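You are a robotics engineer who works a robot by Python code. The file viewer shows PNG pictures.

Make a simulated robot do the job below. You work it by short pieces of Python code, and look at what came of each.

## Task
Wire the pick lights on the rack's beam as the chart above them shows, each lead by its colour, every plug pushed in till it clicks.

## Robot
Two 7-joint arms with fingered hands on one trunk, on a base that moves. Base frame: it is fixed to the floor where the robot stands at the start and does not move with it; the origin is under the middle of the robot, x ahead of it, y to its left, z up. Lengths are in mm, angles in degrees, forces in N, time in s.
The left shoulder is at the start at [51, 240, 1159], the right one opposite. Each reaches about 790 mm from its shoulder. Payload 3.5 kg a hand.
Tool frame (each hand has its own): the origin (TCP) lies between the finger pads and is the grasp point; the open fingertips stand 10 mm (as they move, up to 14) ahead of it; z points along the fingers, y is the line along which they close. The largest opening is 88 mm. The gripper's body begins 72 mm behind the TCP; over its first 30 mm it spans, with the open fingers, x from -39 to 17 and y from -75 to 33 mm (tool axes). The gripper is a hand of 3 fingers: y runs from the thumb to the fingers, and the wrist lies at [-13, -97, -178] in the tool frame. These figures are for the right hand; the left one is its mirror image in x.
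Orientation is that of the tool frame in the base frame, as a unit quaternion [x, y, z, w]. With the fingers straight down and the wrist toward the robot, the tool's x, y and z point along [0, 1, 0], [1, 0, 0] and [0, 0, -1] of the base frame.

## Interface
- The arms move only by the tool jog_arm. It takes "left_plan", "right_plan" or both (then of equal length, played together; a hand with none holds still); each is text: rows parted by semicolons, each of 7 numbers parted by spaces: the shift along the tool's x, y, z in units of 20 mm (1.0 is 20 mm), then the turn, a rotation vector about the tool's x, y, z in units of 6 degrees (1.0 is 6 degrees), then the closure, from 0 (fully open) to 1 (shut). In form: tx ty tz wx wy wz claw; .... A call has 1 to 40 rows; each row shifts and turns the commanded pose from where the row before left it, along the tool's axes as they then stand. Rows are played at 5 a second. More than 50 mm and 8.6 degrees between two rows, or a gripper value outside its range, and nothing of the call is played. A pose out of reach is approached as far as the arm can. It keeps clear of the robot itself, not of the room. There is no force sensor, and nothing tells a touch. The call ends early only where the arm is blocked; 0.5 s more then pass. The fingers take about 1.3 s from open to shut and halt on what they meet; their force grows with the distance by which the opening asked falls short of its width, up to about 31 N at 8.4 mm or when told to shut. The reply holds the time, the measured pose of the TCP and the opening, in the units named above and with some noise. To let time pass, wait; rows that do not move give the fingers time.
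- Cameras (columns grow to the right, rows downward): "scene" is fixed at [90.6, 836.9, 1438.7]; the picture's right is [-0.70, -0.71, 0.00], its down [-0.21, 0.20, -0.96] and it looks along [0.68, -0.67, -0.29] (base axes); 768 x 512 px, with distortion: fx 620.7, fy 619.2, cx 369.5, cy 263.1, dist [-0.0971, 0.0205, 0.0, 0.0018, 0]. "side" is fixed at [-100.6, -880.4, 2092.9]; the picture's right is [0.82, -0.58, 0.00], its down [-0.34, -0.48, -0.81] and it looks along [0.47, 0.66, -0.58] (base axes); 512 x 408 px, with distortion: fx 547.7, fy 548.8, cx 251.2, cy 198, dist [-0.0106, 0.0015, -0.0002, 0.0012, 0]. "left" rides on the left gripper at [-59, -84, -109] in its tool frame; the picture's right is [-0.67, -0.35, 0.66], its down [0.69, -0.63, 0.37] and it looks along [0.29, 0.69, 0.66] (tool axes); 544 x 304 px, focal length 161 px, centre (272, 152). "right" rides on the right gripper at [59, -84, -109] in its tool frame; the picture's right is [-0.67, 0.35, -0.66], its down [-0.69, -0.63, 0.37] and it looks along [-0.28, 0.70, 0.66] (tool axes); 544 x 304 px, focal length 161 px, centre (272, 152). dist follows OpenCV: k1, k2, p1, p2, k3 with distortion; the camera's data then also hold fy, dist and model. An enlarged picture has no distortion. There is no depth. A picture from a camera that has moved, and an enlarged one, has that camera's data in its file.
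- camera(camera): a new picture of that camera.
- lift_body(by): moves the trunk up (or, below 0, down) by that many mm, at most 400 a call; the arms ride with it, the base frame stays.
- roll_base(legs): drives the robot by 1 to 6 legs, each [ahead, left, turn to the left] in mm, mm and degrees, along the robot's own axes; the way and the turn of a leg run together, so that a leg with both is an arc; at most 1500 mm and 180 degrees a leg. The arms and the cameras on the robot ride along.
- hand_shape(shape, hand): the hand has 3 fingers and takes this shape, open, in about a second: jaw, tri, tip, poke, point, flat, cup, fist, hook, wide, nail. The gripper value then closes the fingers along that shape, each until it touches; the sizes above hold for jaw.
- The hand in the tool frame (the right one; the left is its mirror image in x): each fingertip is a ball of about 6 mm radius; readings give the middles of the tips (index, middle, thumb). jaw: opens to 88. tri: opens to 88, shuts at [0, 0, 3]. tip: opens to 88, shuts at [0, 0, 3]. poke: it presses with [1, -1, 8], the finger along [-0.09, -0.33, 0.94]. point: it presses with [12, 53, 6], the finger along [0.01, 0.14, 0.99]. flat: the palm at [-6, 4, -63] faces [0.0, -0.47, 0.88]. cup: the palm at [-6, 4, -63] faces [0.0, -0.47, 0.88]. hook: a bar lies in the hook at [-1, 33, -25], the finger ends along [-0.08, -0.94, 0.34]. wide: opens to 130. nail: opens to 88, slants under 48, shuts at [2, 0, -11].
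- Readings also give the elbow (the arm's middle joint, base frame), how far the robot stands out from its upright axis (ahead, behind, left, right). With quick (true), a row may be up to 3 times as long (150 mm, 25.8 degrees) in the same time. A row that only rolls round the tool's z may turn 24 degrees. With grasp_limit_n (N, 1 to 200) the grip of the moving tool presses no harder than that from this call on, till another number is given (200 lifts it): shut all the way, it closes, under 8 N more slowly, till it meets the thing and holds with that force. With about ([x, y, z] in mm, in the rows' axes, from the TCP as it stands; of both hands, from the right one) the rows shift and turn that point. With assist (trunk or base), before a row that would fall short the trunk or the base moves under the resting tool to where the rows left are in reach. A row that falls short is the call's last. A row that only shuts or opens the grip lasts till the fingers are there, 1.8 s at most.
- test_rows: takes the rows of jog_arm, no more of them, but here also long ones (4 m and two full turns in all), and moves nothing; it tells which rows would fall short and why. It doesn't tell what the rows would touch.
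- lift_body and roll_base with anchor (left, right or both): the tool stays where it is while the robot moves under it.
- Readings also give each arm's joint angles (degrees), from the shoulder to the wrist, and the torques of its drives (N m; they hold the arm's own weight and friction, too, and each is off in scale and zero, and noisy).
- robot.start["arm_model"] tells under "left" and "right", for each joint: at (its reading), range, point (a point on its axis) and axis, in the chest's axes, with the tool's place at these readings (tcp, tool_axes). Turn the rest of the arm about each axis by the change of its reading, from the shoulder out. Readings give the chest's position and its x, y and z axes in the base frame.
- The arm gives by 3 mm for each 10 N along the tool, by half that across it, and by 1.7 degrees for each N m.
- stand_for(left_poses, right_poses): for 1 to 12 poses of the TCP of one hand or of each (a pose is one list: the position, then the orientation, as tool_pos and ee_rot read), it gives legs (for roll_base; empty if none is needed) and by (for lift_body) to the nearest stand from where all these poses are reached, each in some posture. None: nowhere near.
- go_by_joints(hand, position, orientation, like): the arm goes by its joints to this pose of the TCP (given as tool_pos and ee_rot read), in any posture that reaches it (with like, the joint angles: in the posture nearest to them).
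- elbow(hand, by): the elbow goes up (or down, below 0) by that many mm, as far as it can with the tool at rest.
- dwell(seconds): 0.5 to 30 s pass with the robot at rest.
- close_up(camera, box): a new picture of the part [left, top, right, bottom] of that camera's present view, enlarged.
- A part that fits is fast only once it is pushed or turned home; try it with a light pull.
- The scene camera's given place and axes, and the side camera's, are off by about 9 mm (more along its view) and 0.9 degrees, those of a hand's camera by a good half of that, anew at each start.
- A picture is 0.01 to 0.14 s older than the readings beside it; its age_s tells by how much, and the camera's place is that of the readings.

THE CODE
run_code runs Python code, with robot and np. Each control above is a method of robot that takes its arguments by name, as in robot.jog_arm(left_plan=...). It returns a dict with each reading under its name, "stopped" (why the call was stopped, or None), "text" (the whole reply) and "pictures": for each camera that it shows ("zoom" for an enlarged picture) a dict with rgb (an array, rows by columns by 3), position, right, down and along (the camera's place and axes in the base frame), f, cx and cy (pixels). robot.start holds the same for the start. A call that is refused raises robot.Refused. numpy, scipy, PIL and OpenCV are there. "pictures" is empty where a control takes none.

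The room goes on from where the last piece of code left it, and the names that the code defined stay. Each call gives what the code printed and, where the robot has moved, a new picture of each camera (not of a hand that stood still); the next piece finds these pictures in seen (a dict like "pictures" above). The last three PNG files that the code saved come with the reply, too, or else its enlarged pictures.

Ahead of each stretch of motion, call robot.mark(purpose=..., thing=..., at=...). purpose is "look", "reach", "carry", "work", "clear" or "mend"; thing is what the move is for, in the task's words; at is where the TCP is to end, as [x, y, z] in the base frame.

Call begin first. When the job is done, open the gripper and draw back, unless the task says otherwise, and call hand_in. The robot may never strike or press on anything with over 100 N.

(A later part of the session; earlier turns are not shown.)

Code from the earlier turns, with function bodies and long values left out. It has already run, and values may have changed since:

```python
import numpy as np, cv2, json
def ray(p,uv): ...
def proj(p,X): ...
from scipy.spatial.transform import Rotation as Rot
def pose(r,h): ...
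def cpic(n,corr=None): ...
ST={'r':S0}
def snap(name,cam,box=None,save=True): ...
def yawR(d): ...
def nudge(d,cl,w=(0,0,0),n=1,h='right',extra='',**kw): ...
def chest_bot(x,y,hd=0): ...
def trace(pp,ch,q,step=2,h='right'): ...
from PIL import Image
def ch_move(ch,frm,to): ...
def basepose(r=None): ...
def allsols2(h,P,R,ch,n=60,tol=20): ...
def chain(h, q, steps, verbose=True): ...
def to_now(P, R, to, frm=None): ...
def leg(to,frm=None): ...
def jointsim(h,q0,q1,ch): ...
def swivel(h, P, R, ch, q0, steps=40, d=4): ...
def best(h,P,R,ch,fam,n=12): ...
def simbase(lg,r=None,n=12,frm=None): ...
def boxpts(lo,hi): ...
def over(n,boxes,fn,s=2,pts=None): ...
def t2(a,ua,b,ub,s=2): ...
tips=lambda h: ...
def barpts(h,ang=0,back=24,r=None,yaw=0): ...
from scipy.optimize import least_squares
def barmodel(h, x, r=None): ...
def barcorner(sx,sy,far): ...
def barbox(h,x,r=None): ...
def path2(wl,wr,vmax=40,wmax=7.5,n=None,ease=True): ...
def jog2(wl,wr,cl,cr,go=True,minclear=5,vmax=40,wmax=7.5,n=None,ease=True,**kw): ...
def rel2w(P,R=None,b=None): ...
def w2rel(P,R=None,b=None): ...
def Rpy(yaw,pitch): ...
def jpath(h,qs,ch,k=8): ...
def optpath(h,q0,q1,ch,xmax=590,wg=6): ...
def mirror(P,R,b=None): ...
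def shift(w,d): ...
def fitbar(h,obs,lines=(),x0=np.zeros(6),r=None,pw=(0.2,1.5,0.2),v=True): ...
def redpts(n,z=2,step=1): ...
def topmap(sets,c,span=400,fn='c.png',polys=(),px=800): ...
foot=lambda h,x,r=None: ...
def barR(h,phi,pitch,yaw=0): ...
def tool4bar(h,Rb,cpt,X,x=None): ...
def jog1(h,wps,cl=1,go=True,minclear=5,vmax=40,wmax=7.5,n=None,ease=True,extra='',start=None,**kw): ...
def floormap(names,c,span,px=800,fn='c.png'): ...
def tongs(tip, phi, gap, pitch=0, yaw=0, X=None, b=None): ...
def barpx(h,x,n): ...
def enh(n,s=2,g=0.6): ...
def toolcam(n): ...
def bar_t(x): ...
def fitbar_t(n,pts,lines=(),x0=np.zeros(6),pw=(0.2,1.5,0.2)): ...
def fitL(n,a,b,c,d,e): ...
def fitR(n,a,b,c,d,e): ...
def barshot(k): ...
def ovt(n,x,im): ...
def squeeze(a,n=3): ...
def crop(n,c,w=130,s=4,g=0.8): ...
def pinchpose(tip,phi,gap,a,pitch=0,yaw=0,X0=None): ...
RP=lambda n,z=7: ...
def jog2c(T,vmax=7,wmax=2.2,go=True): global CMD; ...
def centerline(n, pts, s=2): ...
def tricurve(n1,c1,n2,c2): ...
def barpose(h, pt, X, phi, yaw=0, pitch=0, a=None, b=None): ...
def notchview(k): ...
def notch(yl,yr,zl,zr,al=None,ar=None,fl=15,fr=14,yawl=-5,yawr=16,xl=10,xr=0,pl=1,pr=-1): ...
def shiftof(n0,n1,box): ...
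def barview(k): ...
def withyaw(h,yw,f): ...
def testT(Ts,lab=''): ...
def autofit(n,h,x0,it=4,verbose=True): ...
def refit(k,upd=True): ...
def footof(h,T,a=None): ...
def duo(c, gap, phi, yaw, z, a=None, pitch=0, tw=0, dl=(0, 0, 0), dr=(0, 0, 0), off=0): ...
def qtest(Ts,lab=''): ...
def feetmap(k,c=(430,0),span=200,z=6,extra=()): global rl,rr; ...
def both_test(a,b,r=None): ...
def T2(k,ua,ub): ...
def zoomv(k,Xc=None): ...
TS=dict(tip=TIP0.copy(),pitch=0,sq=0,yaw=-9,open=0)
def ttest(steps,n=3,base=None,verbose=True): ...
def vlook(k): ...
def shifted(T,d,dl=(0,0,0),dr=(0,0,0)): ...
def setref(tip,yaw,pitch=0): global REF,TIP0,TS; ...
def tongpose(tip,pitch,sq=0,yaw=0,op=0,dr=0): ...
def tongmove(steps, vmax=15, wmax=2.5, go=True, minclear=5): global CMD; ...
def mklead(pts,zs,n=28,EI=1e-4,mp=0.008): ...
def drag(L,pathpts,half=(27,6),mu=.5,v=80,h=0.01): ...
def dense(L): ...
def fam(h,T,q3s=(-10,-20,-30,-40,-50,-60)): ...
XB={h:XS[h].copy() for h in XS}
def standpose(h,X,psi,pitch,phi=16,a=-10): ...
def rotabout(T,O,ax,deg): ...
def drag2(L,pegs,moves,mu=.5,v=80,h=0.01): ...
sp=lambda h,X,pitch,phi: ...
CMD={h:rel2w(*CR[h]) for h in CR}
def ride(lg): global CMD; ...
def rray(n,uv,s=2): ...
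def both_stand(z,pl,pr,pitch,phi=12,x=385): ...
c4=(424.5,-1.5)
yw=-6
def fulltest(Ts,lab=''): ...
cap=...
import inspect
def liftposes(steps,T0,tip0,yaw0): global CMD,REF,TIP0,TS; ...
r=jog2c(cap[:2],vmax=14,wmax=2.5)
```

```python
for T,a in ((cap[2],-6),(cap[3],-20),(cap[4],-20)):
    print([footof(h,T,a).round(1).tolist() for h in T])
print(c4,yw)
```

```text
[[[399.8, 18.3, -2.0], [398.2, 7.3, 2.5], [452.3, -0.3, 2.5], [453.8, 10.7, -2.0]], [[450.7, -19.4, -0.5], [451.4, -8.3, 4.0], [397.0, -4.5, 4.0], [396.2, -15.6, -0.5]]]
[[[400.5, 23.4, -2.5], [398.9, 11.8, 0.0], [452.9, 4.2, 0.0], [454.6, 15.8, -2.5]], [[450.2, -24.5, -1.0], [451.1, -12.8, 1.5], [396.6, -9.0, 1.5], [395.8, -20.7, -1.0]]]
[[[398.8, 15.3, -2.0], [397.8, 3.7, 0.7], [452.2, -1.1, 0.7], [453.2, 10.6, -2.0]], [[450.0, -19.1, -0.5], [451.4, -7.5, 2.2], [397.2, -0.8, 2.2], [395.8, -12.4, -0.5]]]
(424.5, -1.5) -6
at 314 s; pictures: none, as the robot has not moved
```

```python
import linecache,re
ks=sorted([k for k in linecache.cache if re.match(r'code\d+',k)],key=lambda k:int(k[4:]))
dl=(0.8,0.5,0);dr=(-1.0,2.5,0)
Tg=duo(c4,10,22,yw,5.3,a=-6,tw=2,dl=dl,dr=(-1,3,0.3));Tg2=duo(c4,9,18,yw,4.8,a=-12,tw=2,dl=dl,dr=dr);Th=duo(c4,8,14,yw,4.3,a=-18.5,tw=2,dl=dl,dr=dr)
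r=jog2c([Tg,Tg2,Th],vmax=3,wmax=1.5)
if r:
    XB['left'][3]=XB['right'][3]=-17
    zoomv('c2',rel2w((440,-3,8)))
    for h in ('left','right'):print(h,[w2rel(x).round(1) for x in foot(h,XB[h])])
```

```text
13 rows; room (60, 15, 'low', 'R', 0) hand-hand 28 margin 2 qL [ 47.  -3. -26.  31. 162.  55. -71.] qR [ 43.  -2. -33.  36. 161.  57. -50.]
t 316.5 stopped None | left [545.8 217.6 164.4] open 8.9 q [46.6, -1.8, -28.4, 33.0, 163.1, 57.2, -70.6] elbow [348.1, 304.6, 585.0] clear (67, 15, 'low')
t 316.5 stopped None | right [555.6 110.4 163.4] open 9.2 q [40.3, -1.2, -30.4, 40.9, 157.6, 58.9, -52.8] elbow [408.7, -70.0, 570.2] clear (69, 15, 'low')
   err left [-1.  -1.9  0.8] [-0.3  0.4 -0.1] [[-6.4, 8.5, 2.8], [9.7, 8.5, 1.3], [-0.7, -13.7, 3.7]] [5.68, -1.32, 0.5, 2.89, 0.18, -0.12, 0.09]
   err right [-2.9 -6.2  0.9] [-0.2  0.1 -0.3] [[3.7, 8.6, 3.1], [-9.8, 10.2, 3.4], [-0.6, -12.3, 2.8]] [8.49, -2.92, -0.38, 2.82, 0.15, -0.38, -0.03]
left [array([450.1,  -5.8,   2.9]), array([451.7,   5.6,  -0.3]), array([397.6,  13.4,   0.1]), array([396. ,   1.9,   3.3])]
right [array([394.1,  -3.8,   4.6]), array([393.4, -15.3,   1.4]), array([447.8, -18.9,   1.7]), array([448.6,  -7.4,   4.9])]
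at 316 s; pictures: scene, right, left, side, a.png, b.png
```

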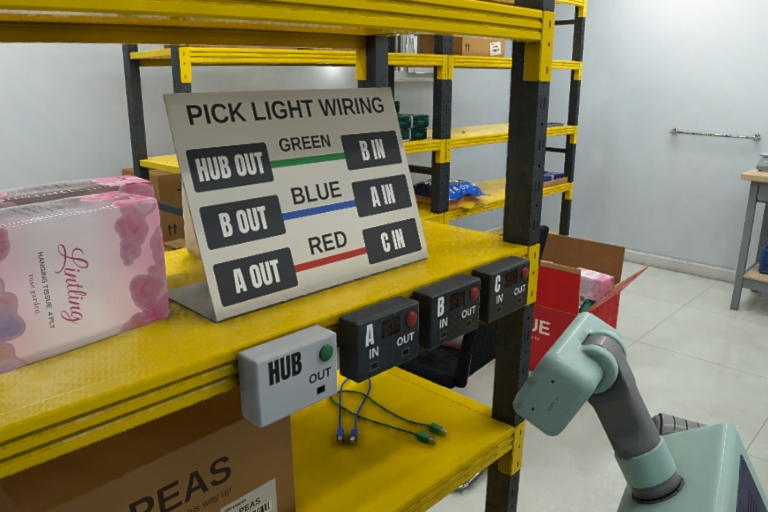

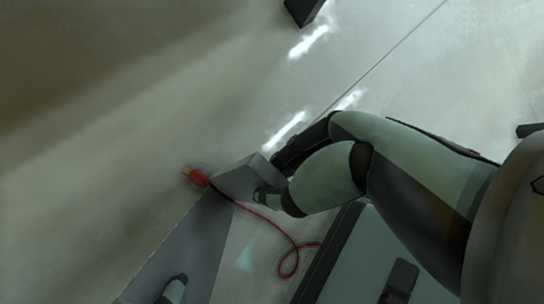

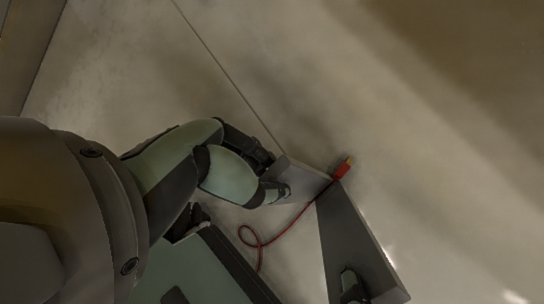

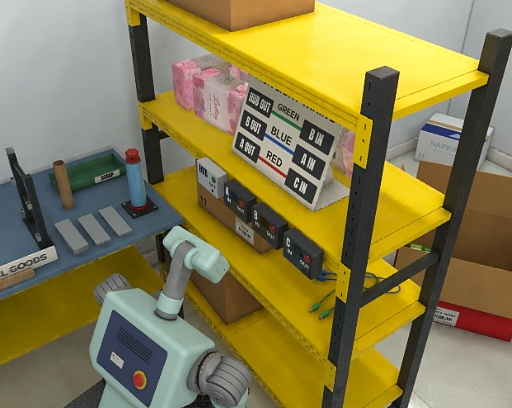

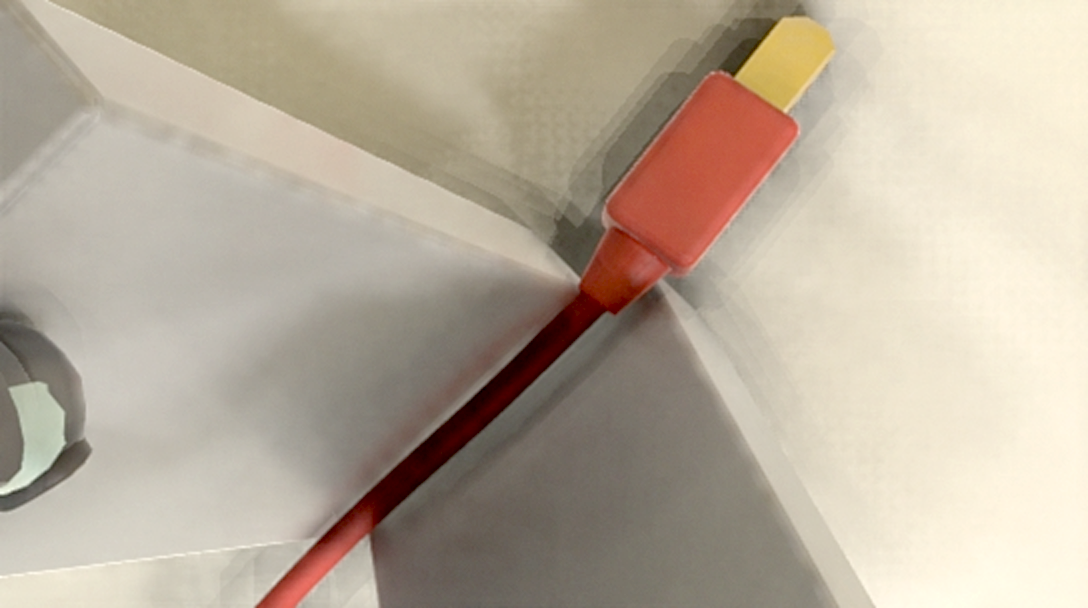

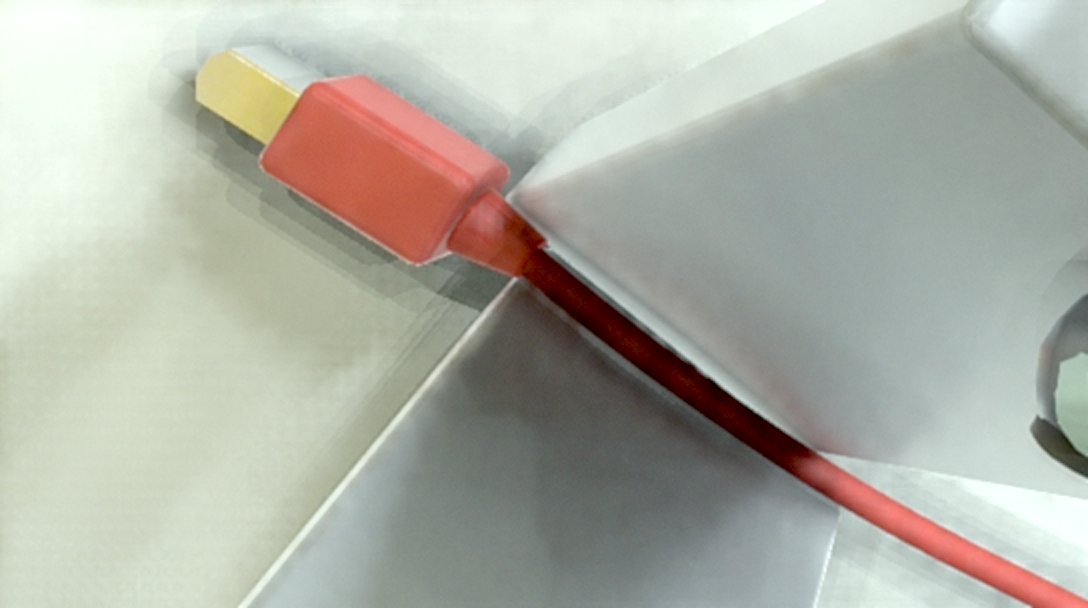

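```python
for n,a,b in [('Lfront',(580,288),(520,279)),('Lrear',(318,538),(838,508)),('Rfront',(660,285),(510,200)),('Rrear',(371,530),(818,452)),('p rear-left',(606,215),(416,262)),('p rear-right',(686,268),(465,182)),('p front-left',(718,74),(263,163)),('p front-right',(797,127),(315,87)),('cone tip',(597,301),(532,260)),('cable rear',(352,525),(828,476)),('nose',(812,30),(208,68))]:
    print(n,T2('c2z',a,b))
barview('c2')
```

```text
Lfront (array([445.2,  -4.5,   9.7]), ([0.5, 0.5],))
Lrear (array([390.2,  -0.7,   9.9]), ([0.7, 0.7],))
Rfront (array([452.6, -12.4,   8.1]), ([0.5, 0.5],))
Rrear (array([396.9,  -5.6,   9.5]), ([0.4, 0.4],))
p rear-left (array([457.1,  -0.2,  15.1]), ([0.3, 0.3],))
p rear-right (array([458.3, -12.4,  17. ]), ([0.2, 0.2],))
p front-left (array([481.2,   0.6,   6.3]), ([0.3, 0.3],))
p front-right (array([481.9, -11.5,   8.7]), ([0.4, 0.4],))
cone tip (array([445.4,  -7.4,   9.6]), ([0.4, 0.4],))
cable rear (array([393.8,  -3.3,   6.7]), ([1.2, 1.2],))
nose (array([494.2,  -5.3,   2.5]), ([0.0, 0.0],))
at 316 s; pictures: a.png, b.png
```

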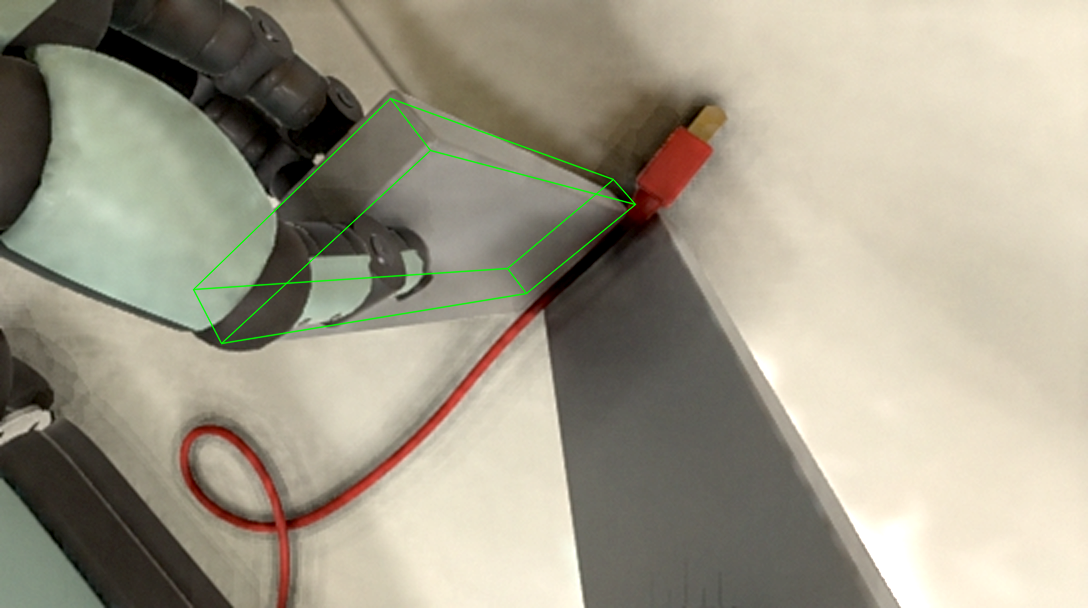

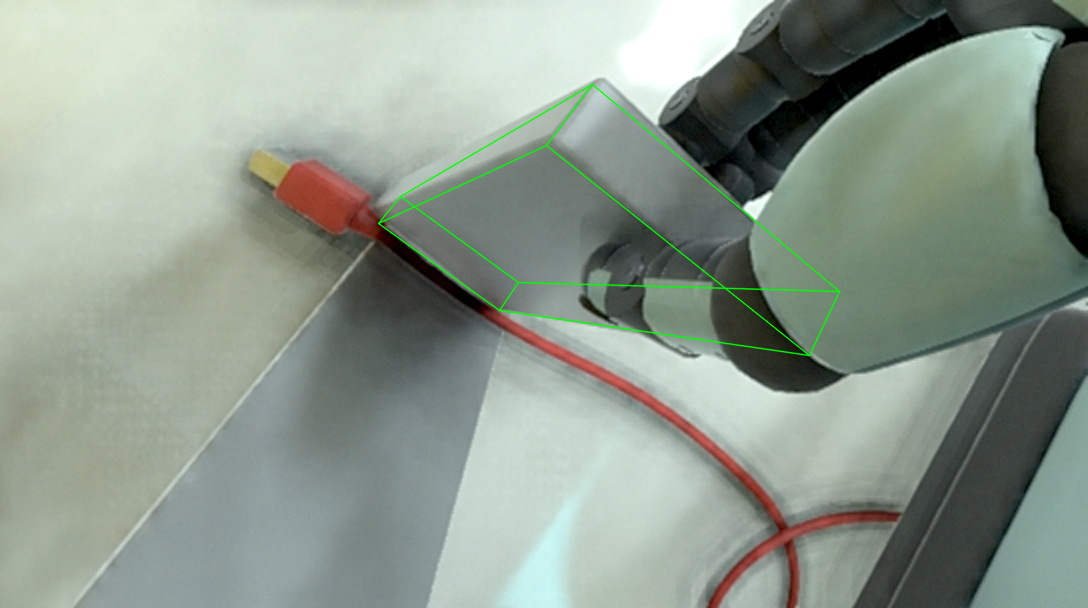

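```python
im=np.hstack([enh('Lc2',g=0.7)[40:608,250:950],enh('Rc2',g=0.7)[40:608,50:750]])
Image.fromarray(im).save('c.png')
```

```text
at 316 s; pictures: c.png
```

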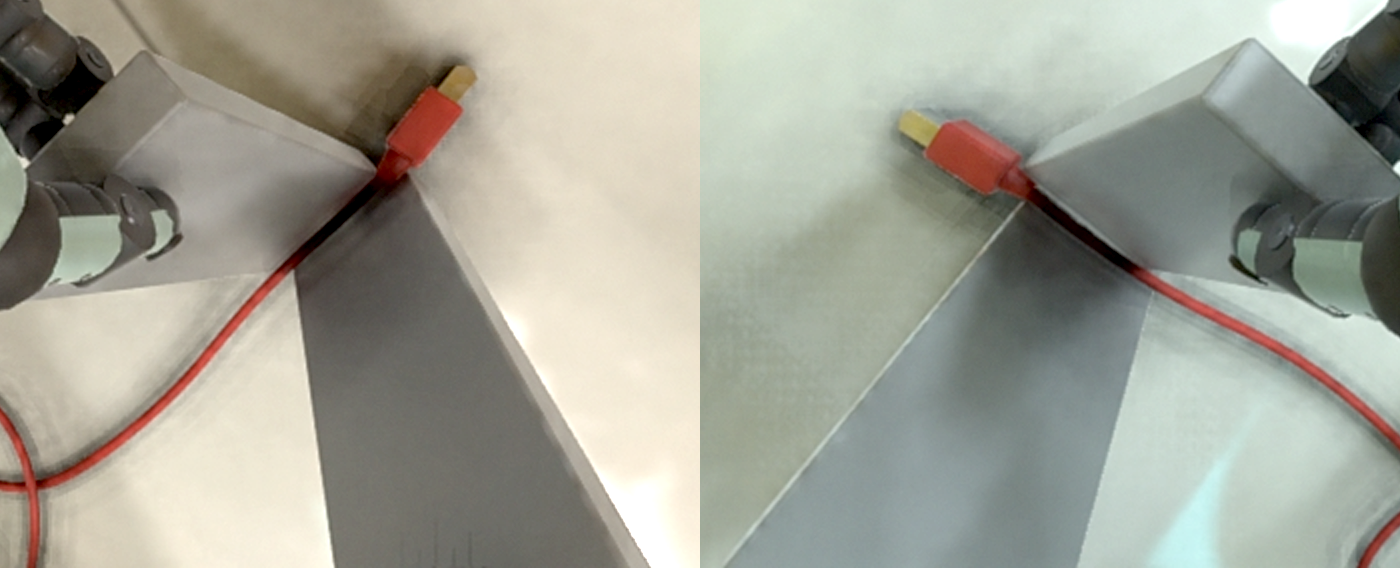

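```python
def plane2(n,u1,u2):
    p=cpic(n);U=lambda uv:(np.array(uv,float)+.5)/2-.5
    o,d1=ray(p,U(u1));_,d2=ray(p,U(u2));nn=np.cross(d1,d2);return o,nn/np.linalg.norm(nn),d1,d2
def line3(nA,a1,a2,nB,b1,b2):
    # two points of the line, on A's rays
    oA,_,d1,d2=plane2(nA,a1,a2);oB,nb,_,_=plane2(nB,b1,b2)
    return [w2rel(oA+d*((oB-oA)@nb)/(d@nb)) for d in (d1,d2)]
cl=lambda u:(u[0]+250,u[1]+40);cr=lambda u:(u[0]-650,u[1]+40)
LF=line3('Lc2',cl((186,102)),cl((376,172)),'Rc2',cr((1026,203)),cr((727,568)))
LR=line3('Lc2',cl((40,297)),cl((270,272)),'Rc2',cr((1154,292)),cr((1079,568)))
RF=line3('Rc2',cr((1203,98)),cr((1030,168)),'Lc2',cl((411,178)),cl((628,568)))
RR=line3('Rc2',cr((1300,293)),cr((1150,269)),'Lc2',cl((295,272)),cl((333,568)))
for n,l in (('LF',LF),('LR',LR),('RF',RF),('RR',RR)):
    d=(l[1]-l[0]);L=np.linalg.norm(d);d/=L
    print(n,l[0],l[1],round(L,1),'dir',d.round(3),'at z=-4',l[0]+d*(-4-l[0][2])/d[2], '187:',l[0]+d*187)
```

```text
LF [458.5  43.5 178.1] [443.   -6.2 -10.2] 195.4 dir [-0.1 -0.3 -1. ] at z=-4 [443.5  -4.6  -4. ] 187: [443.6  -4.1  -2.1]
LR [399.3  44.6 156.6] [387.1  -0.8   1. ] 162.6 dir [-0.1 -0.3 -1. ] at z=-4 [386.7  -2.3  -4. ] 187: [385.2  -7.6 -22.4]
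RF [444.1 -58.7 190.1] [452.3 -20.9  59.4] 136.4 dir [ 0.1  0.3 -1. ] at z=-4 [456.3  -2.6  -4. ] 187: [455.4  -6.9  10.8]
RR [389.1 -38.2 124.9] [397.3  -8.3  21.3] 108.2 dir [ 0.1  0.3 -1. ] at z=-4 [399.3  -1.   -4. ] 187: [403.4  13.4 -54.2]
at 316 s; pictures: none, as the robot has not moved
```

```python
XB['left'][3]=-4;XB['right'][3]=-3
Ti=duo(c4,2,14,yw,5.0,a=-19,tw=0.3,dl=dl,dr=dr)
r=jog2c([Ti],vmax=3,wmax=1.2)
XB['left'][3]=XB['right'][3]=-18.5
if r:
    setref((c4[0],c4[1],4),yw);TS['dr']=0
    robot.mark(purpose='mend',thing='red lead: lift it off the floor in the bars',at=[float(v) for v in tongpose((448,-4,55),15,0.5,-6)['left'][0]])
    r=tongmove([(427,-1.8,17,2,0,-6),(448,-4,55,15,0.5,-6)],vmax=7,wmax=2)
    if r:vlook('c3')
```

```text
3 rows; room (65, 15, 'low', 'R', 0) hand-hand 24 margin 2 qL [ 47.  -3. -25.  31. 162.  55. -70.] qR [ 42.  -3. -29.  36. 158.  57. -50.]
t 317.5 stopped None | left [544.9 214.5 166. ] open 9.1 q [45.8, -2.0, -28.1, 34.0, 162.7, 57.2, -69.4] elbow [345.3, 304.7, 584.2] clear (70, 15, 'low')
t 317.5 stopped None | right [554.5 112.9 164.8] open 10.2 q [40.1, -1.6, -29.9, 41.0, 157.3, 58.7, -51.3] elbow [409.3, -67.2, 575.5] clear (70, 15, 'low')
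   err left [-0.8 -2.   1.8] [-0.3  0.6  0.5] [[-6.4, 8.5, 2.8], [9.5, 9.1, 3.2], [-0.7, -13.7, 3.7]] [5.4, -1.6, 0.71, 3.04, 0.35, -0.18, 0.06]
   err right [-2.2 -6.6  1.6] [-0.   0.1 -0.4] [[6.1, 10.2, 2.0], [-9.7, 11.1, 3.4], [-1.5, -13.0, 2.7]] [8.62, -3.52, -0.27, 2.95, 0.21, -0.49, 0.03]
11 rows; room (66, 15, 'low', 'R', 0) hand-hand 24 margin 2 qL [ 27.   3. -32.  66. 146.  59. -62.] qR [ 26.   2. -36.  64. 138.  61. -39.]
t 320.4 stopped None | left [525.9 211.9 213. ] open 8.9 q [26.7, 4.2, -32.8, 66.9, 146.9, 60.3, -62.0] elbow [242.0, 327.8, 565.5] clear (139, 15, 'low')
t 320.4 stopped None | right [534.2 110.1 210.6] open 10.4 q [26.4, 5.0, -40.7, 66.3, 139.2, 64.0, -36.8] elbow [348.5, -125.5, 564.8] clear (140, 15, 'low')
   err left [-1.6 -2.2  2.6] [-0.   0.7 -0.2] [[-6.4, 8.5, 2.8], [9.0, 9.1, 3.1], [-0.5, -13.3, 3.4]]
   err right [-3.5 -7.2  2.2] [ 0.   0.1 -0. ] [[4.6, 10.0, 3.4], [-9.1, 11.0, 3.1], [0.3, -12.4, 2.8]]
at 321 s; pictures: scene, right, left, side, a.png, b.png
```

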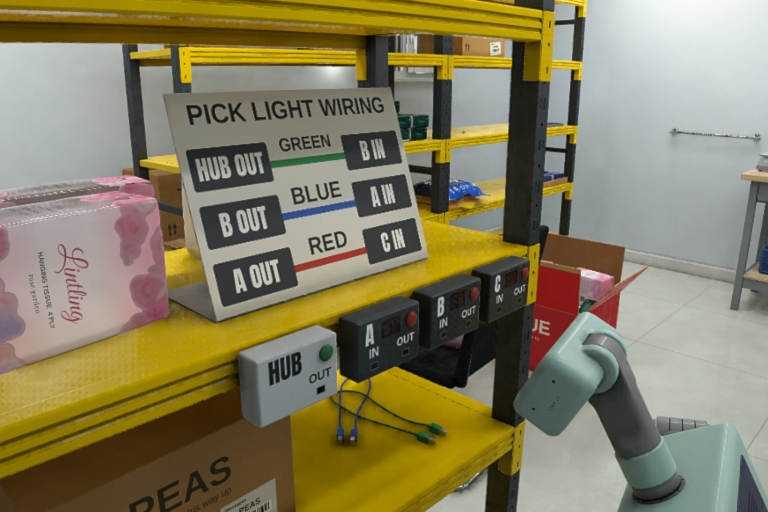

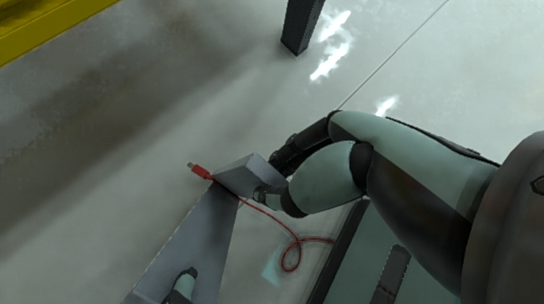

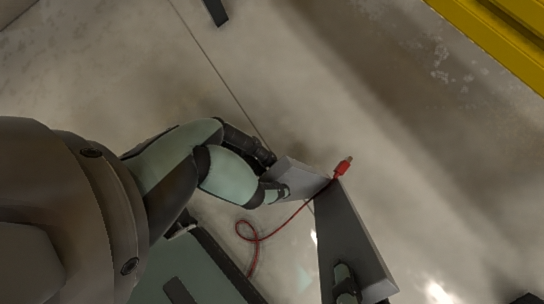

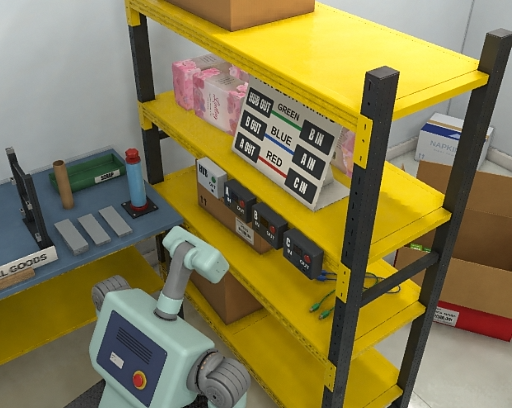

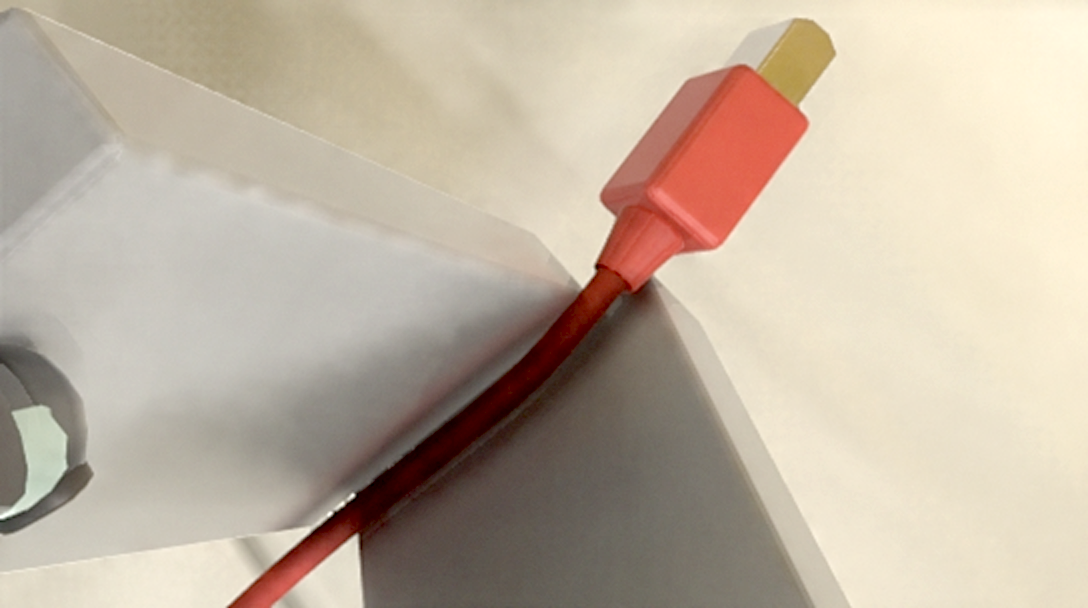

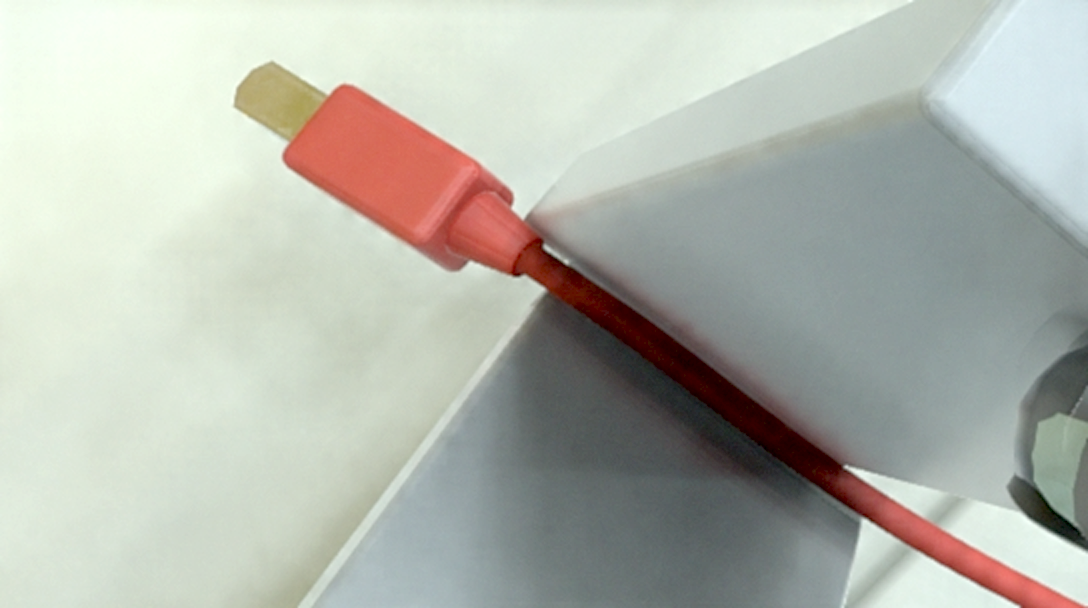

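```python
G=yawR(-6)@Rot.from_euler('y',-15,degrees=True).as_matrix()
for n,a,b in [('Lfront',(581,290),(549,291)),('Lrear',(312,527),(861,520)),('Rfront',(655,280),(525,217)),('Rrear',(359,533),(845,465)),('cone tip',(618,277),(530,257)),('cable rear',(338,530),(852,492)),('p rear top l',(650,192),(417,243)),('p front top l',(746,66),(285,157)),('L near',(122,147),None),('Lfo',(535,235),None)]:
    if b:X,e=T2('c3z',a,b);print(n,X,(G.T@(X-[448,-4,55])).round(1),e)
barview('c3')
im=np.hstack([enh('Lc3z',s=4,g=0.45)[400:1216,500:1400],enh('Rc3z',s=4,g=0.45)[350:1166,950:1850]]);Image.fromarray(im).save('c.png')
```

```text
Lfront [466.4 -10.   62.6] [20.2 -4.   2.4] ([2.1, 2.1],)
Lrear [412.3  -5.2  53.2] [-34.6  -4.9   7.4] ([2.9, 2.9],)
Rfront [474.9 -16.8  63. ] [29.2 -9.9  0.5] ([1.8, 1.8],)
Rrear [417.6 -10.6  55.7] [-28.4  -9.7   8.3] ([1.9, 1.9],)
cone tip [471.4 -12.6  63. ] [25.4 -6.1  1.5] ([2.1, 2.1],)
cable rear [415.2  -8.   55.4] [-31.   -7.4   8.7] ([2.4, 2.4],)
p rear top l [483.1  -7.1  70.6] [38.1  0.6  5.9] ([1.6, 1.6],)
p front top l [507.8  -6.3  63.3] [59.8  4.  -7.4] ([1.9, 1.9],)
at 321 s; pictures: a.png, b.png, c.png
```

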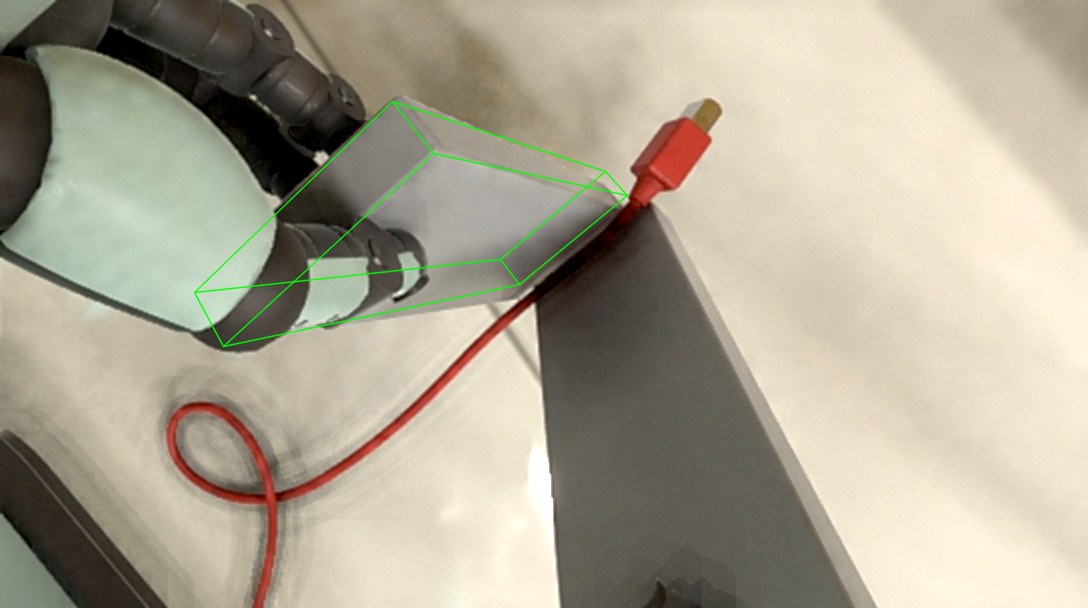

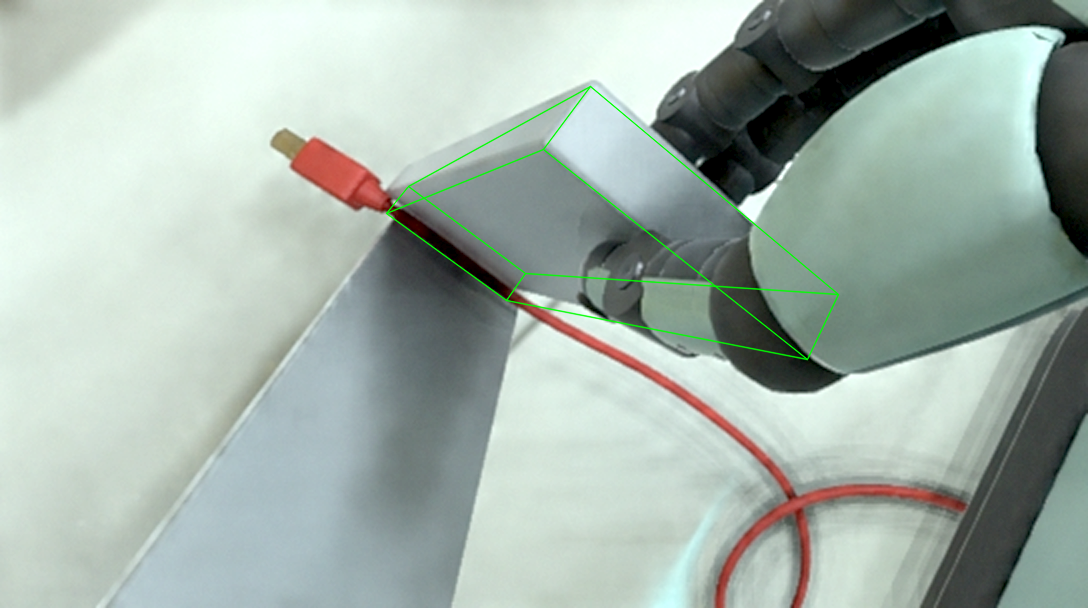

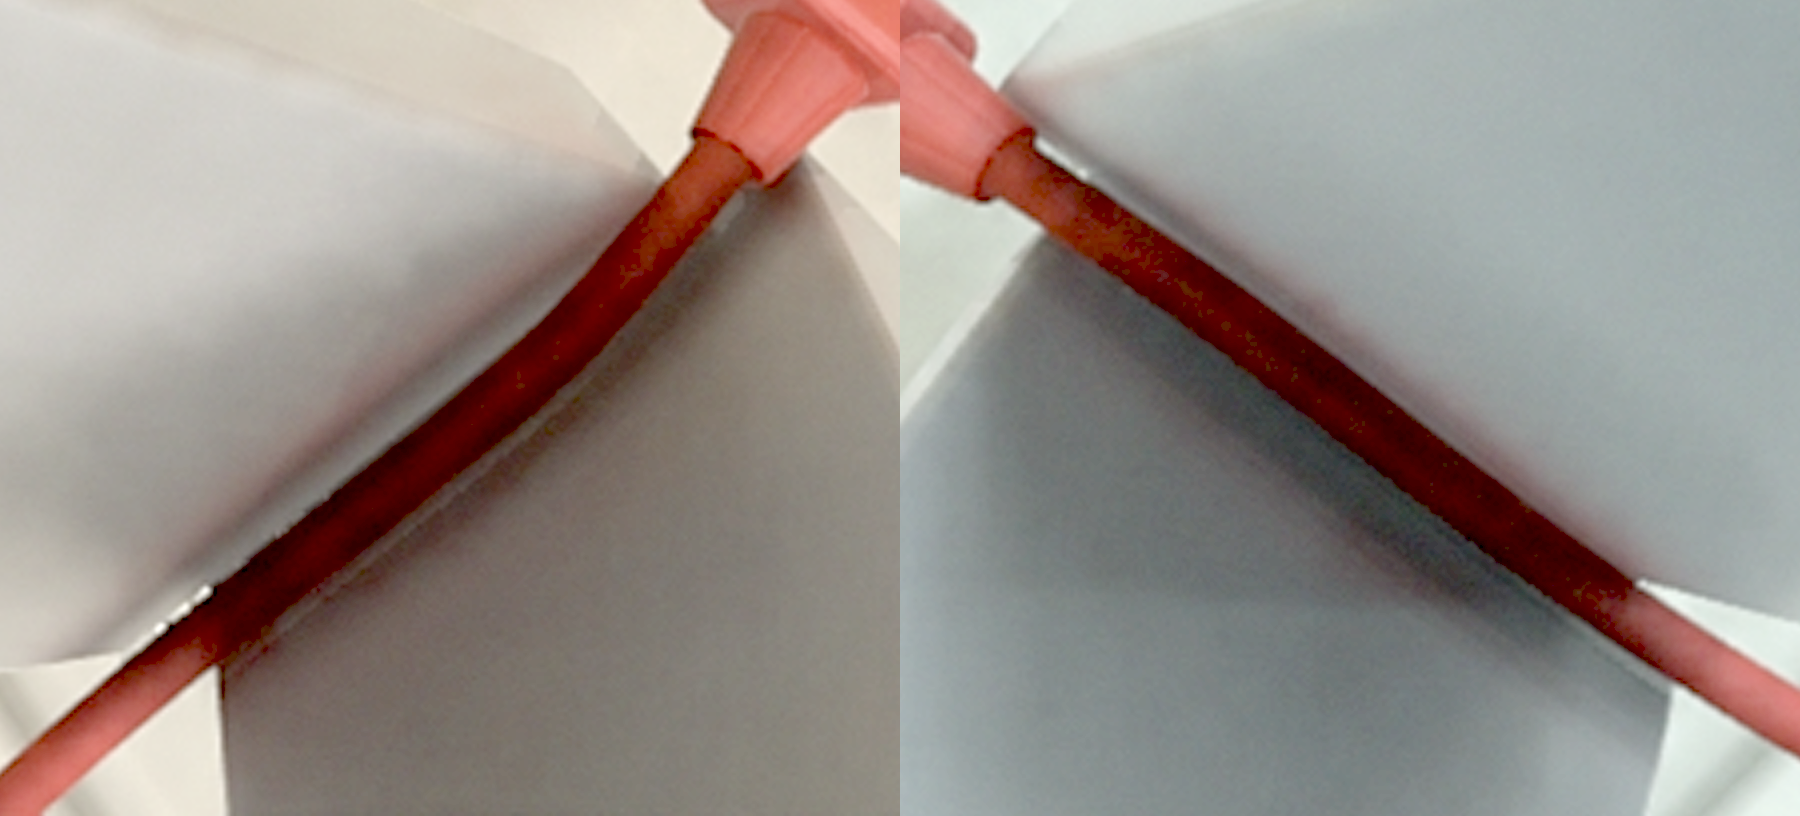

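```python
U2=lambda uv:(np.array(uv,float)+.5)/2-.5
def camadj(n,c):
    q=cpic(n);Rc=np.stack([q['right'],q['down'],q['along']],1);q=dict(q);q['position']=q['position']+Rc@c[:3];q['right'],q['down'],q['along']=(Rc@Rot.from_rotvec(c[3:],degrees=True).as_matrix()).T;return q
def joint(obs,pairs,x0L,x0R):
    r=ST['r'];PL={h:pose(r,h) for h in ('left','right')}
    def bar(h,x):
        O,G=bar_t(x);P,R=PL[h];return P+R@O,R@G
    def cams(v):return lambda n:camadj(n,v[12:18]*(1 if n[0]=='R' else 0))
    def f(v):
        B={'L':bar('left',v[:6]),'R':bar('right',v[6:12])};C=cams(v);cc={};e=[]
        for n,b,cs,uv in obs:
            p=cc.setdefault(n,C(n));O,G=B[b];k=p['f']/1000
            if len(cs)==1:e+=list((np.array(proj(p,O+G@barcorner(*cs[0])))-U2(uv))/k/1.5)
            else:
                a=np.array(proj(p,O+G@barcorner(*cs[0])));b_=np.array(proj(p,O+G@barcorner(*cs[1])));d=(b_-a)/np.linalg.norm(b_-a);w=U2(uv)-a;e.append((d[0]*w[1]-d[1]*w[0])/k/1.2)
        for n1,u1,n2,u2 in pairs:
            o1,d1=ray(cc.setdefault(n1,C(n1)),U2(u1));o2,d2=ray(cc.setdefault(n2,C(n2)),U2(u2));nn=np.cross(d1,d2);e.append((o2-o1)@nn/np.linalg.norm(nn)/0.4)
        e+=list((v[:3]-x0L[:3])/2.5)+list((v[6:9]-x0R[:3])/2.5)+list(v[12:15]/2)+list(v[15:18]/0.7)
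        return np.array(e)
    s=least_squares(f,np.r_[x0L,x0R,np.zeros(6)],loss='soft_l1');v=s.x;print(v.round(1),'res',s.fun.round(1))
    return {'L':bar('left',v[:6]),'R':bar('right',v[6:12])},cams(v),v
FI={'L':[(-1,-1,0),(-1,-1,1)],'R':[(1,-1,0),(1,-1,1)]};FO={'L':[(-1,1,0),(-1,1,1)],'R':[(1,1,0),(1,1,1)]};RI={'L':[(1,-1,0),(1,-1,1)],'R':[(-1,-1,0),(-1,-1,1)]}
obs=[('Lc3z','L',FI['L'][:1],(122,147)),('Lc3z','L',FO['L'][1:],(535,234)),('Lc3z','L',FI['L'],(560,283)),('Lc3z','L',FO['L'],(100,42)),('Lc3z','L',RI['L'],(0,572)),('Lc3z','L',RI['L'],(290,529)),('Lc3','L',FO['L'][:1],(400,95)),
('Lc3z','R',FI['R'],(665,300)),('Lc3z','R',FI['R'],(808,608)),('Lc3z','R',FO['R'],(853,608)),('Lc3z','R',FO['R'][1:],(697,319)),('Lc3z','R',RI['R'],(360,540)),('Lc3','R',RI['R'],(560,608)),('Lc3','R',FO['R'],(876,608)),
('Rc3z','R',FI['R'][:1],(925,100)),('Rc3z','R',FO['R'][1:],(581,155)),('Rc3z','R',FO['R'],(915,0)),('Rc3z','R',FI['R'],(545,213)),('Rc3z','R',RI['R'],(850,466)),('Rc3z','R',RI['R'],(1005,503)),('Rc3','R',FO['R'][:1],(596,79)),
('Rc3z','L',FO['L'],(520,320)),('Rc3z','L',FO['L'],(298,608)),('Rc3z','L',RI['L'],(861,522)),('Rc3','L',FO['L'],(97,608)),('Rc3','L',RI['L'],(452,608))]
pairs=[('Lc3z',(618,277),'Rc3z',(530,257)),('Lc3z',(650,192),'Rc3z',(417,243)),('Lc3z',(746,66),'Rc3z',(285,157)),('Lc3z',(807,122),'Rc3z',(346,85)),('Lc3',(272,497),'Rc3',(793,497))]
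B,C,v=joint(obs,pairs,XB['left'].copy(),XB['right'].copy())
tf=lambda X:(G.T@(w2rel(X)-[448,-4,55])).round(1)
for b in 'LR':
    O,Gb=B[b];print(b,'front',tf(O+Gb@barcorner(*FI[b][1])),'rear',tf(O+Gb@barcorner(*RI[b][1])),'near front',tf(O+Gb@barcorner(*FI[b][0])))
def cabmatch(nL,nR,ptsL,ptsR,C):
    pl,pr=C(nL),C(nR);t=np.linspace(0,len(ptsR)-1,400);RR=np.stack([np.interp(t,np.arange(len(ptsR)),np.array(ptsR)[:,k]) for k in (0,1)],1);out=[]
    for u in ptsL:
        o1,d1=ray(pl,U2(u));bst=None
        for w in RR:
            o2,d2=ray(pr,U2(w));A=np.stack([d1,-d2],1);s_=np.linalg.lstsq(A,o2-o1,rcond=None)[0];e=np.linalg.norm(o1+d1*s_[0]-o2-d2*s_[1])
            if bst is None or e<bst[0]:bst=(e,o1+d1*s_[0])
        out.append(bst)
    return out
for e,X in cabmatch('Lc3z','Rc3z',[(612,282),(574,325),(538,368),(470,425),(400,482),(340,528),(290,570),(250,603)],[(530,259),(600,307),(700,380),(800,455),(850,490),(950,548),(1060,605)],C):print(tf(X),round(e,2))
```

```text
[ -0.8  -1.6   2.2 -17.7   3.2  -0.6   4.1  -2.9   0.  -20.   -2.8  -0.   -2.4  -0.   -0.6  -0.1  -0.5   0.4] res [ 0.2 -2.   0.3 -0.2 -1.1 -0.5 -0.9  1.1  0.1  0.3  1.5 -2.3  0.3  0.6  0.   0.3  0.6 -0.2  1.1 -1.2 -0.9 -0.1  0.4  0.3 -1.8  0.2 -1.1  0.6  0.7 -0.7 -0.1 -0.2  0.8 -1.7  0.6 -0.3  0.2  1.7 -1.
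 -0.5 -0.6  1.5 -0.9 -0.4 -1.2 -0.  -0.3 -0.2 -0.7  0.6]
L front [23.  -5.9  3.7] rear [-31.5  -5.    5.7] near front [ 30.4  45.  183.5]
R front [32.  -6.1  5.6] rear [-22.5  -4.3   4.2] near front [ 25.9 -49.9 187.3]
[27.9 -4.4 15.9] 0.02
[20.3 -5.1 19.2] 0.01
[13.1 -5.8 23.3] 0.09
[ 0.7 -5.9 23.6] 0.11
[-12.3  -5.7  24. ] 0.01
[-23.9  -5.5  22.6] 0.01
[-34.7  -6.   19.9] 0.04
[-43.8  -6.4  17.3] 0.04
at 321 s; pictures: none, as the robot has not moved
```

```python
st=[(464,-6,110,24,0.7,-6),(476,-8,170,25,1,-6),(479,-10,235,24,1,-6),(482,-12,305,24,1,-6),(520,-19,362,28,1,-8)]
ttest(st,n=2)
robot.mark(purpose='mend',thing='red lead: lift it in the bars to the bottom shelf',at=[float(v) for v in tongpose(st[-1][:3],*st[-1][3:])['left'][0]])
r=tongmove(st,vmax=15,wmax=2.5)
if r:vlook('c4')
```

```text
(520, -19, 362, 28, 1, -8) OK
    [464.  -6. 110.  24.   1.  -6.] True [ 18.   6. -34.  81. 137.  59. -58.] [ 21.   7. -44.  77. 127.  67. -33.] (177, 19, 'low') (156, 19, 'low')
    [476.  -8. 170.  25.   1.  -6.] True [ 16.   9. -35.  96. 136.  72. -67.] [ 18.  10. -44.  93. 126.  79. -44.] (173, 19, 'low') (151, 19, 'low')
    [479. -10. 235.  24.   1.  -6.] True [ 16.  10. -36. 110. 133.  89. -78.] [ 17.  11. -43. 108. 124.  94. -58.] (191, 19, 'low') (170, 19, 'low')
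    [482. -12. 305.  24.   1.  -6.] True [ 18.   9. -37. 123. 126. 108. -90.] [ 17.  10. -43. 122. 116. 111. -73.] (161, 15, 'shelf') (160, 15, 'shelf')
    [520. -19. 362.  28.   1.  -8.] True [ 24.   9. -35. 128. 123. 116. -98.] [ 20.   7. -41. 127. 108. 120. -82.] (124, 15, 'shelf') (125, 15, 'shelf')
24 rows; room (124, 15, 'shelf', 'L', 24) hand-hand 28 margin 16 qL [ 24.   9. -35. 128. 123. 116. -98.] qR [ 20.   6. -41. 127. 108. 119. -82.]
t 327.3 stopped None | left [570.4 212.6 505.3] open 9.5 q [29.0, 14.9, -39.7, 128.6, 124.2, 121.4, -93.3] elbow [248.1, 385.5, 567.4] clear (125, 15, 'shelf')
t 327.3 stopped None | right [573.3 111.  505.3] open 11.1 q [24.2, 12.7, -45.3, 129.3, 106.7, 126.9, -79.5] elbow [352.7, -167.5, 565.4] clear (131, 15, 'shelf')
   err left [ 1.6 -2.4  0.7] [ 0.1  0.5 -0.3] [[-4.9, 10.4, 2.9], [8.9, 9.8, 2.9], [-0.5, -13.6, 2.3]]
   err right [-2.9 -7.   3.4] [-0.1 -0.2  0.1] [[4.6, 10.0, 3.4], [-9.1, 11.0, 3.1], [-0.2, -11.8, 1.7]]
at 328 s; pictures: scene, right, left, side, a.png, b.png
```

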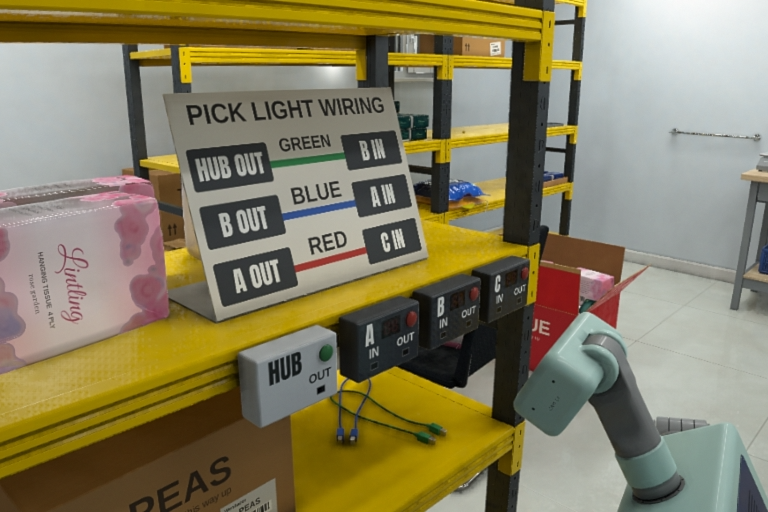

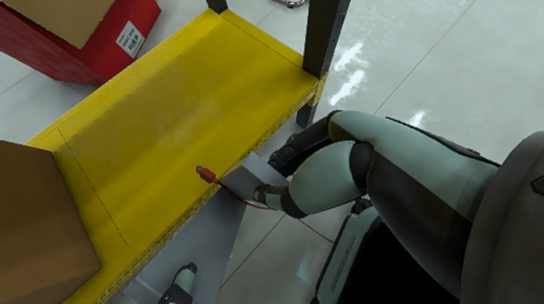

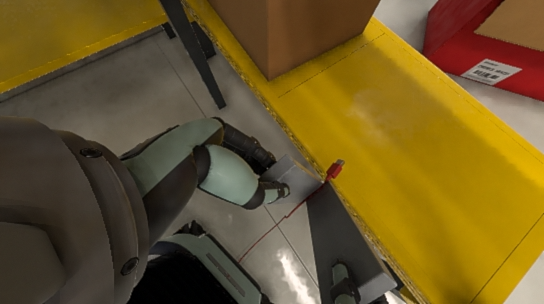

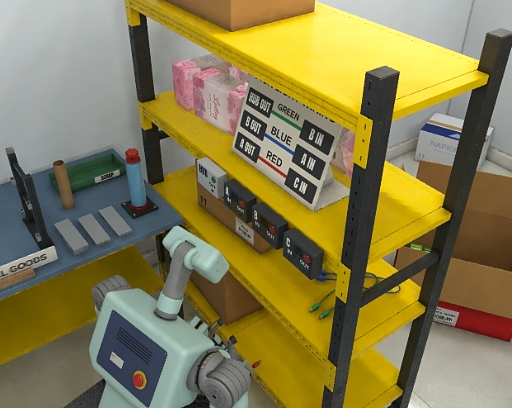

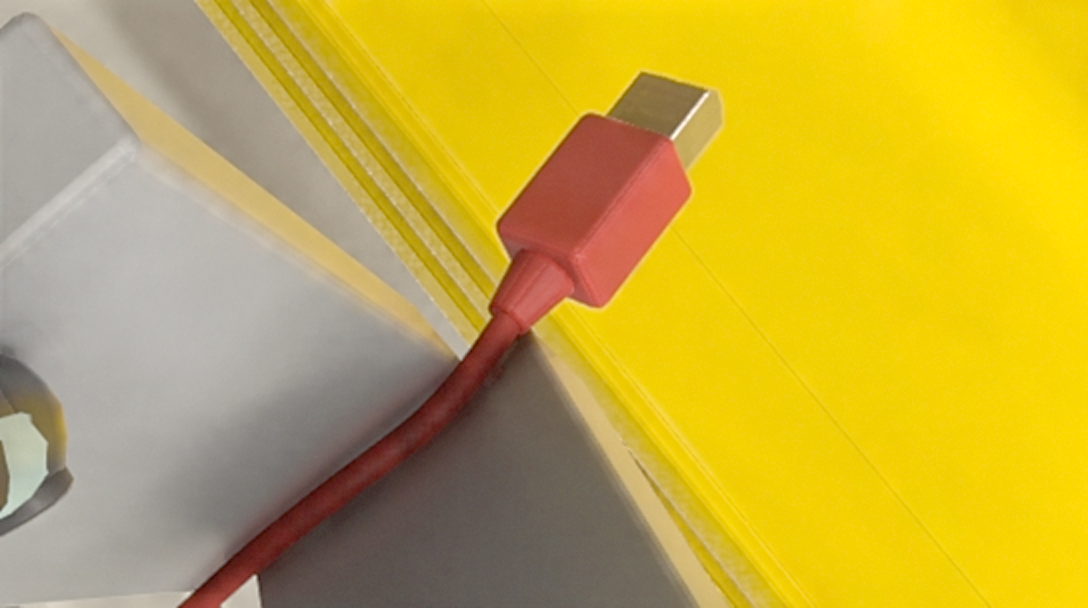

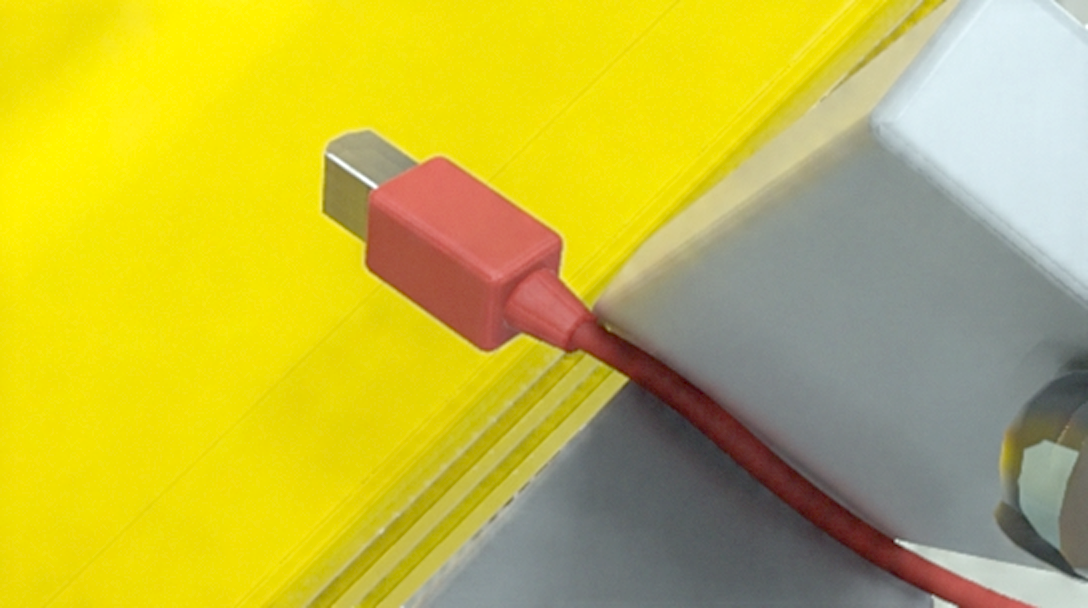

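```python
for n,a,b in [('Lfront',(461,361),(632,380)),('Rfront',(533,331),(595,308)),('Rrear',(257,577),(893,540)),('cone tip',(508,318),(583,332)),('p rear top',(577,257),(492,280)),('p front top',(670,138),(373,194))]:
    X,e=T2('c4z',a,b);print(n,X,rel2w(X),e)
snap('Lc4w','left',save=False);snap('Rc4w','right',save=False)
barview('c4')
for h in ('left','right'):print(h,[w2rel(x).round(1) for x in foot(h,XB[h])])
print('carton corner',t2('Lc4w',(269,80),'Rc4w',(101,269)))
Image.fromarray(np.vstack([enh('Lc4w',g=0.7),enh('Rc4w',g=0.7)])).save('c.png')
```

```text
Lfront [522.9 -22.7 365.8] [650.5 169.4 365.8] ([0.5, 0.5],)
Rfront [533.8 -28.4 365.9] [662.4 166.5 365.9] ([0.5, 0.5],)
Rrear [480.8 -21.3 348.3] [609.3 160.5 348.3] ([0.1, 0.1],)
cone tip [533.3 -24.6 365.4] [661.  170.1 365.4] ([0.2, 0.2],)
p rear top [543.8 -25.1 377.1] [671.3 172.1 377.1] ([0.1, 0.1],)
p front top [569.3 -26.  373.9] [696.3 177.5 373.9] ([0.3, 0.3],)
left [array([544. , -27.9, 374.2]), array([547.2, -16.7, 371.4]), array([499.3,  -9.3, 346.2]), array([496.1, -20.6, 349. ])]
right [array([491.7, -16.7, 352.8]), array([491.7, -28.4, 350.1]), array([539.4, -34.5, 376. ]), array([539.4, -22.9, 378.7])]
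carton corner (array([553. , 125.7, 668.9]), [30.3, 30.3])
at 328 s; pictures: a.png, b.png, c.png
```

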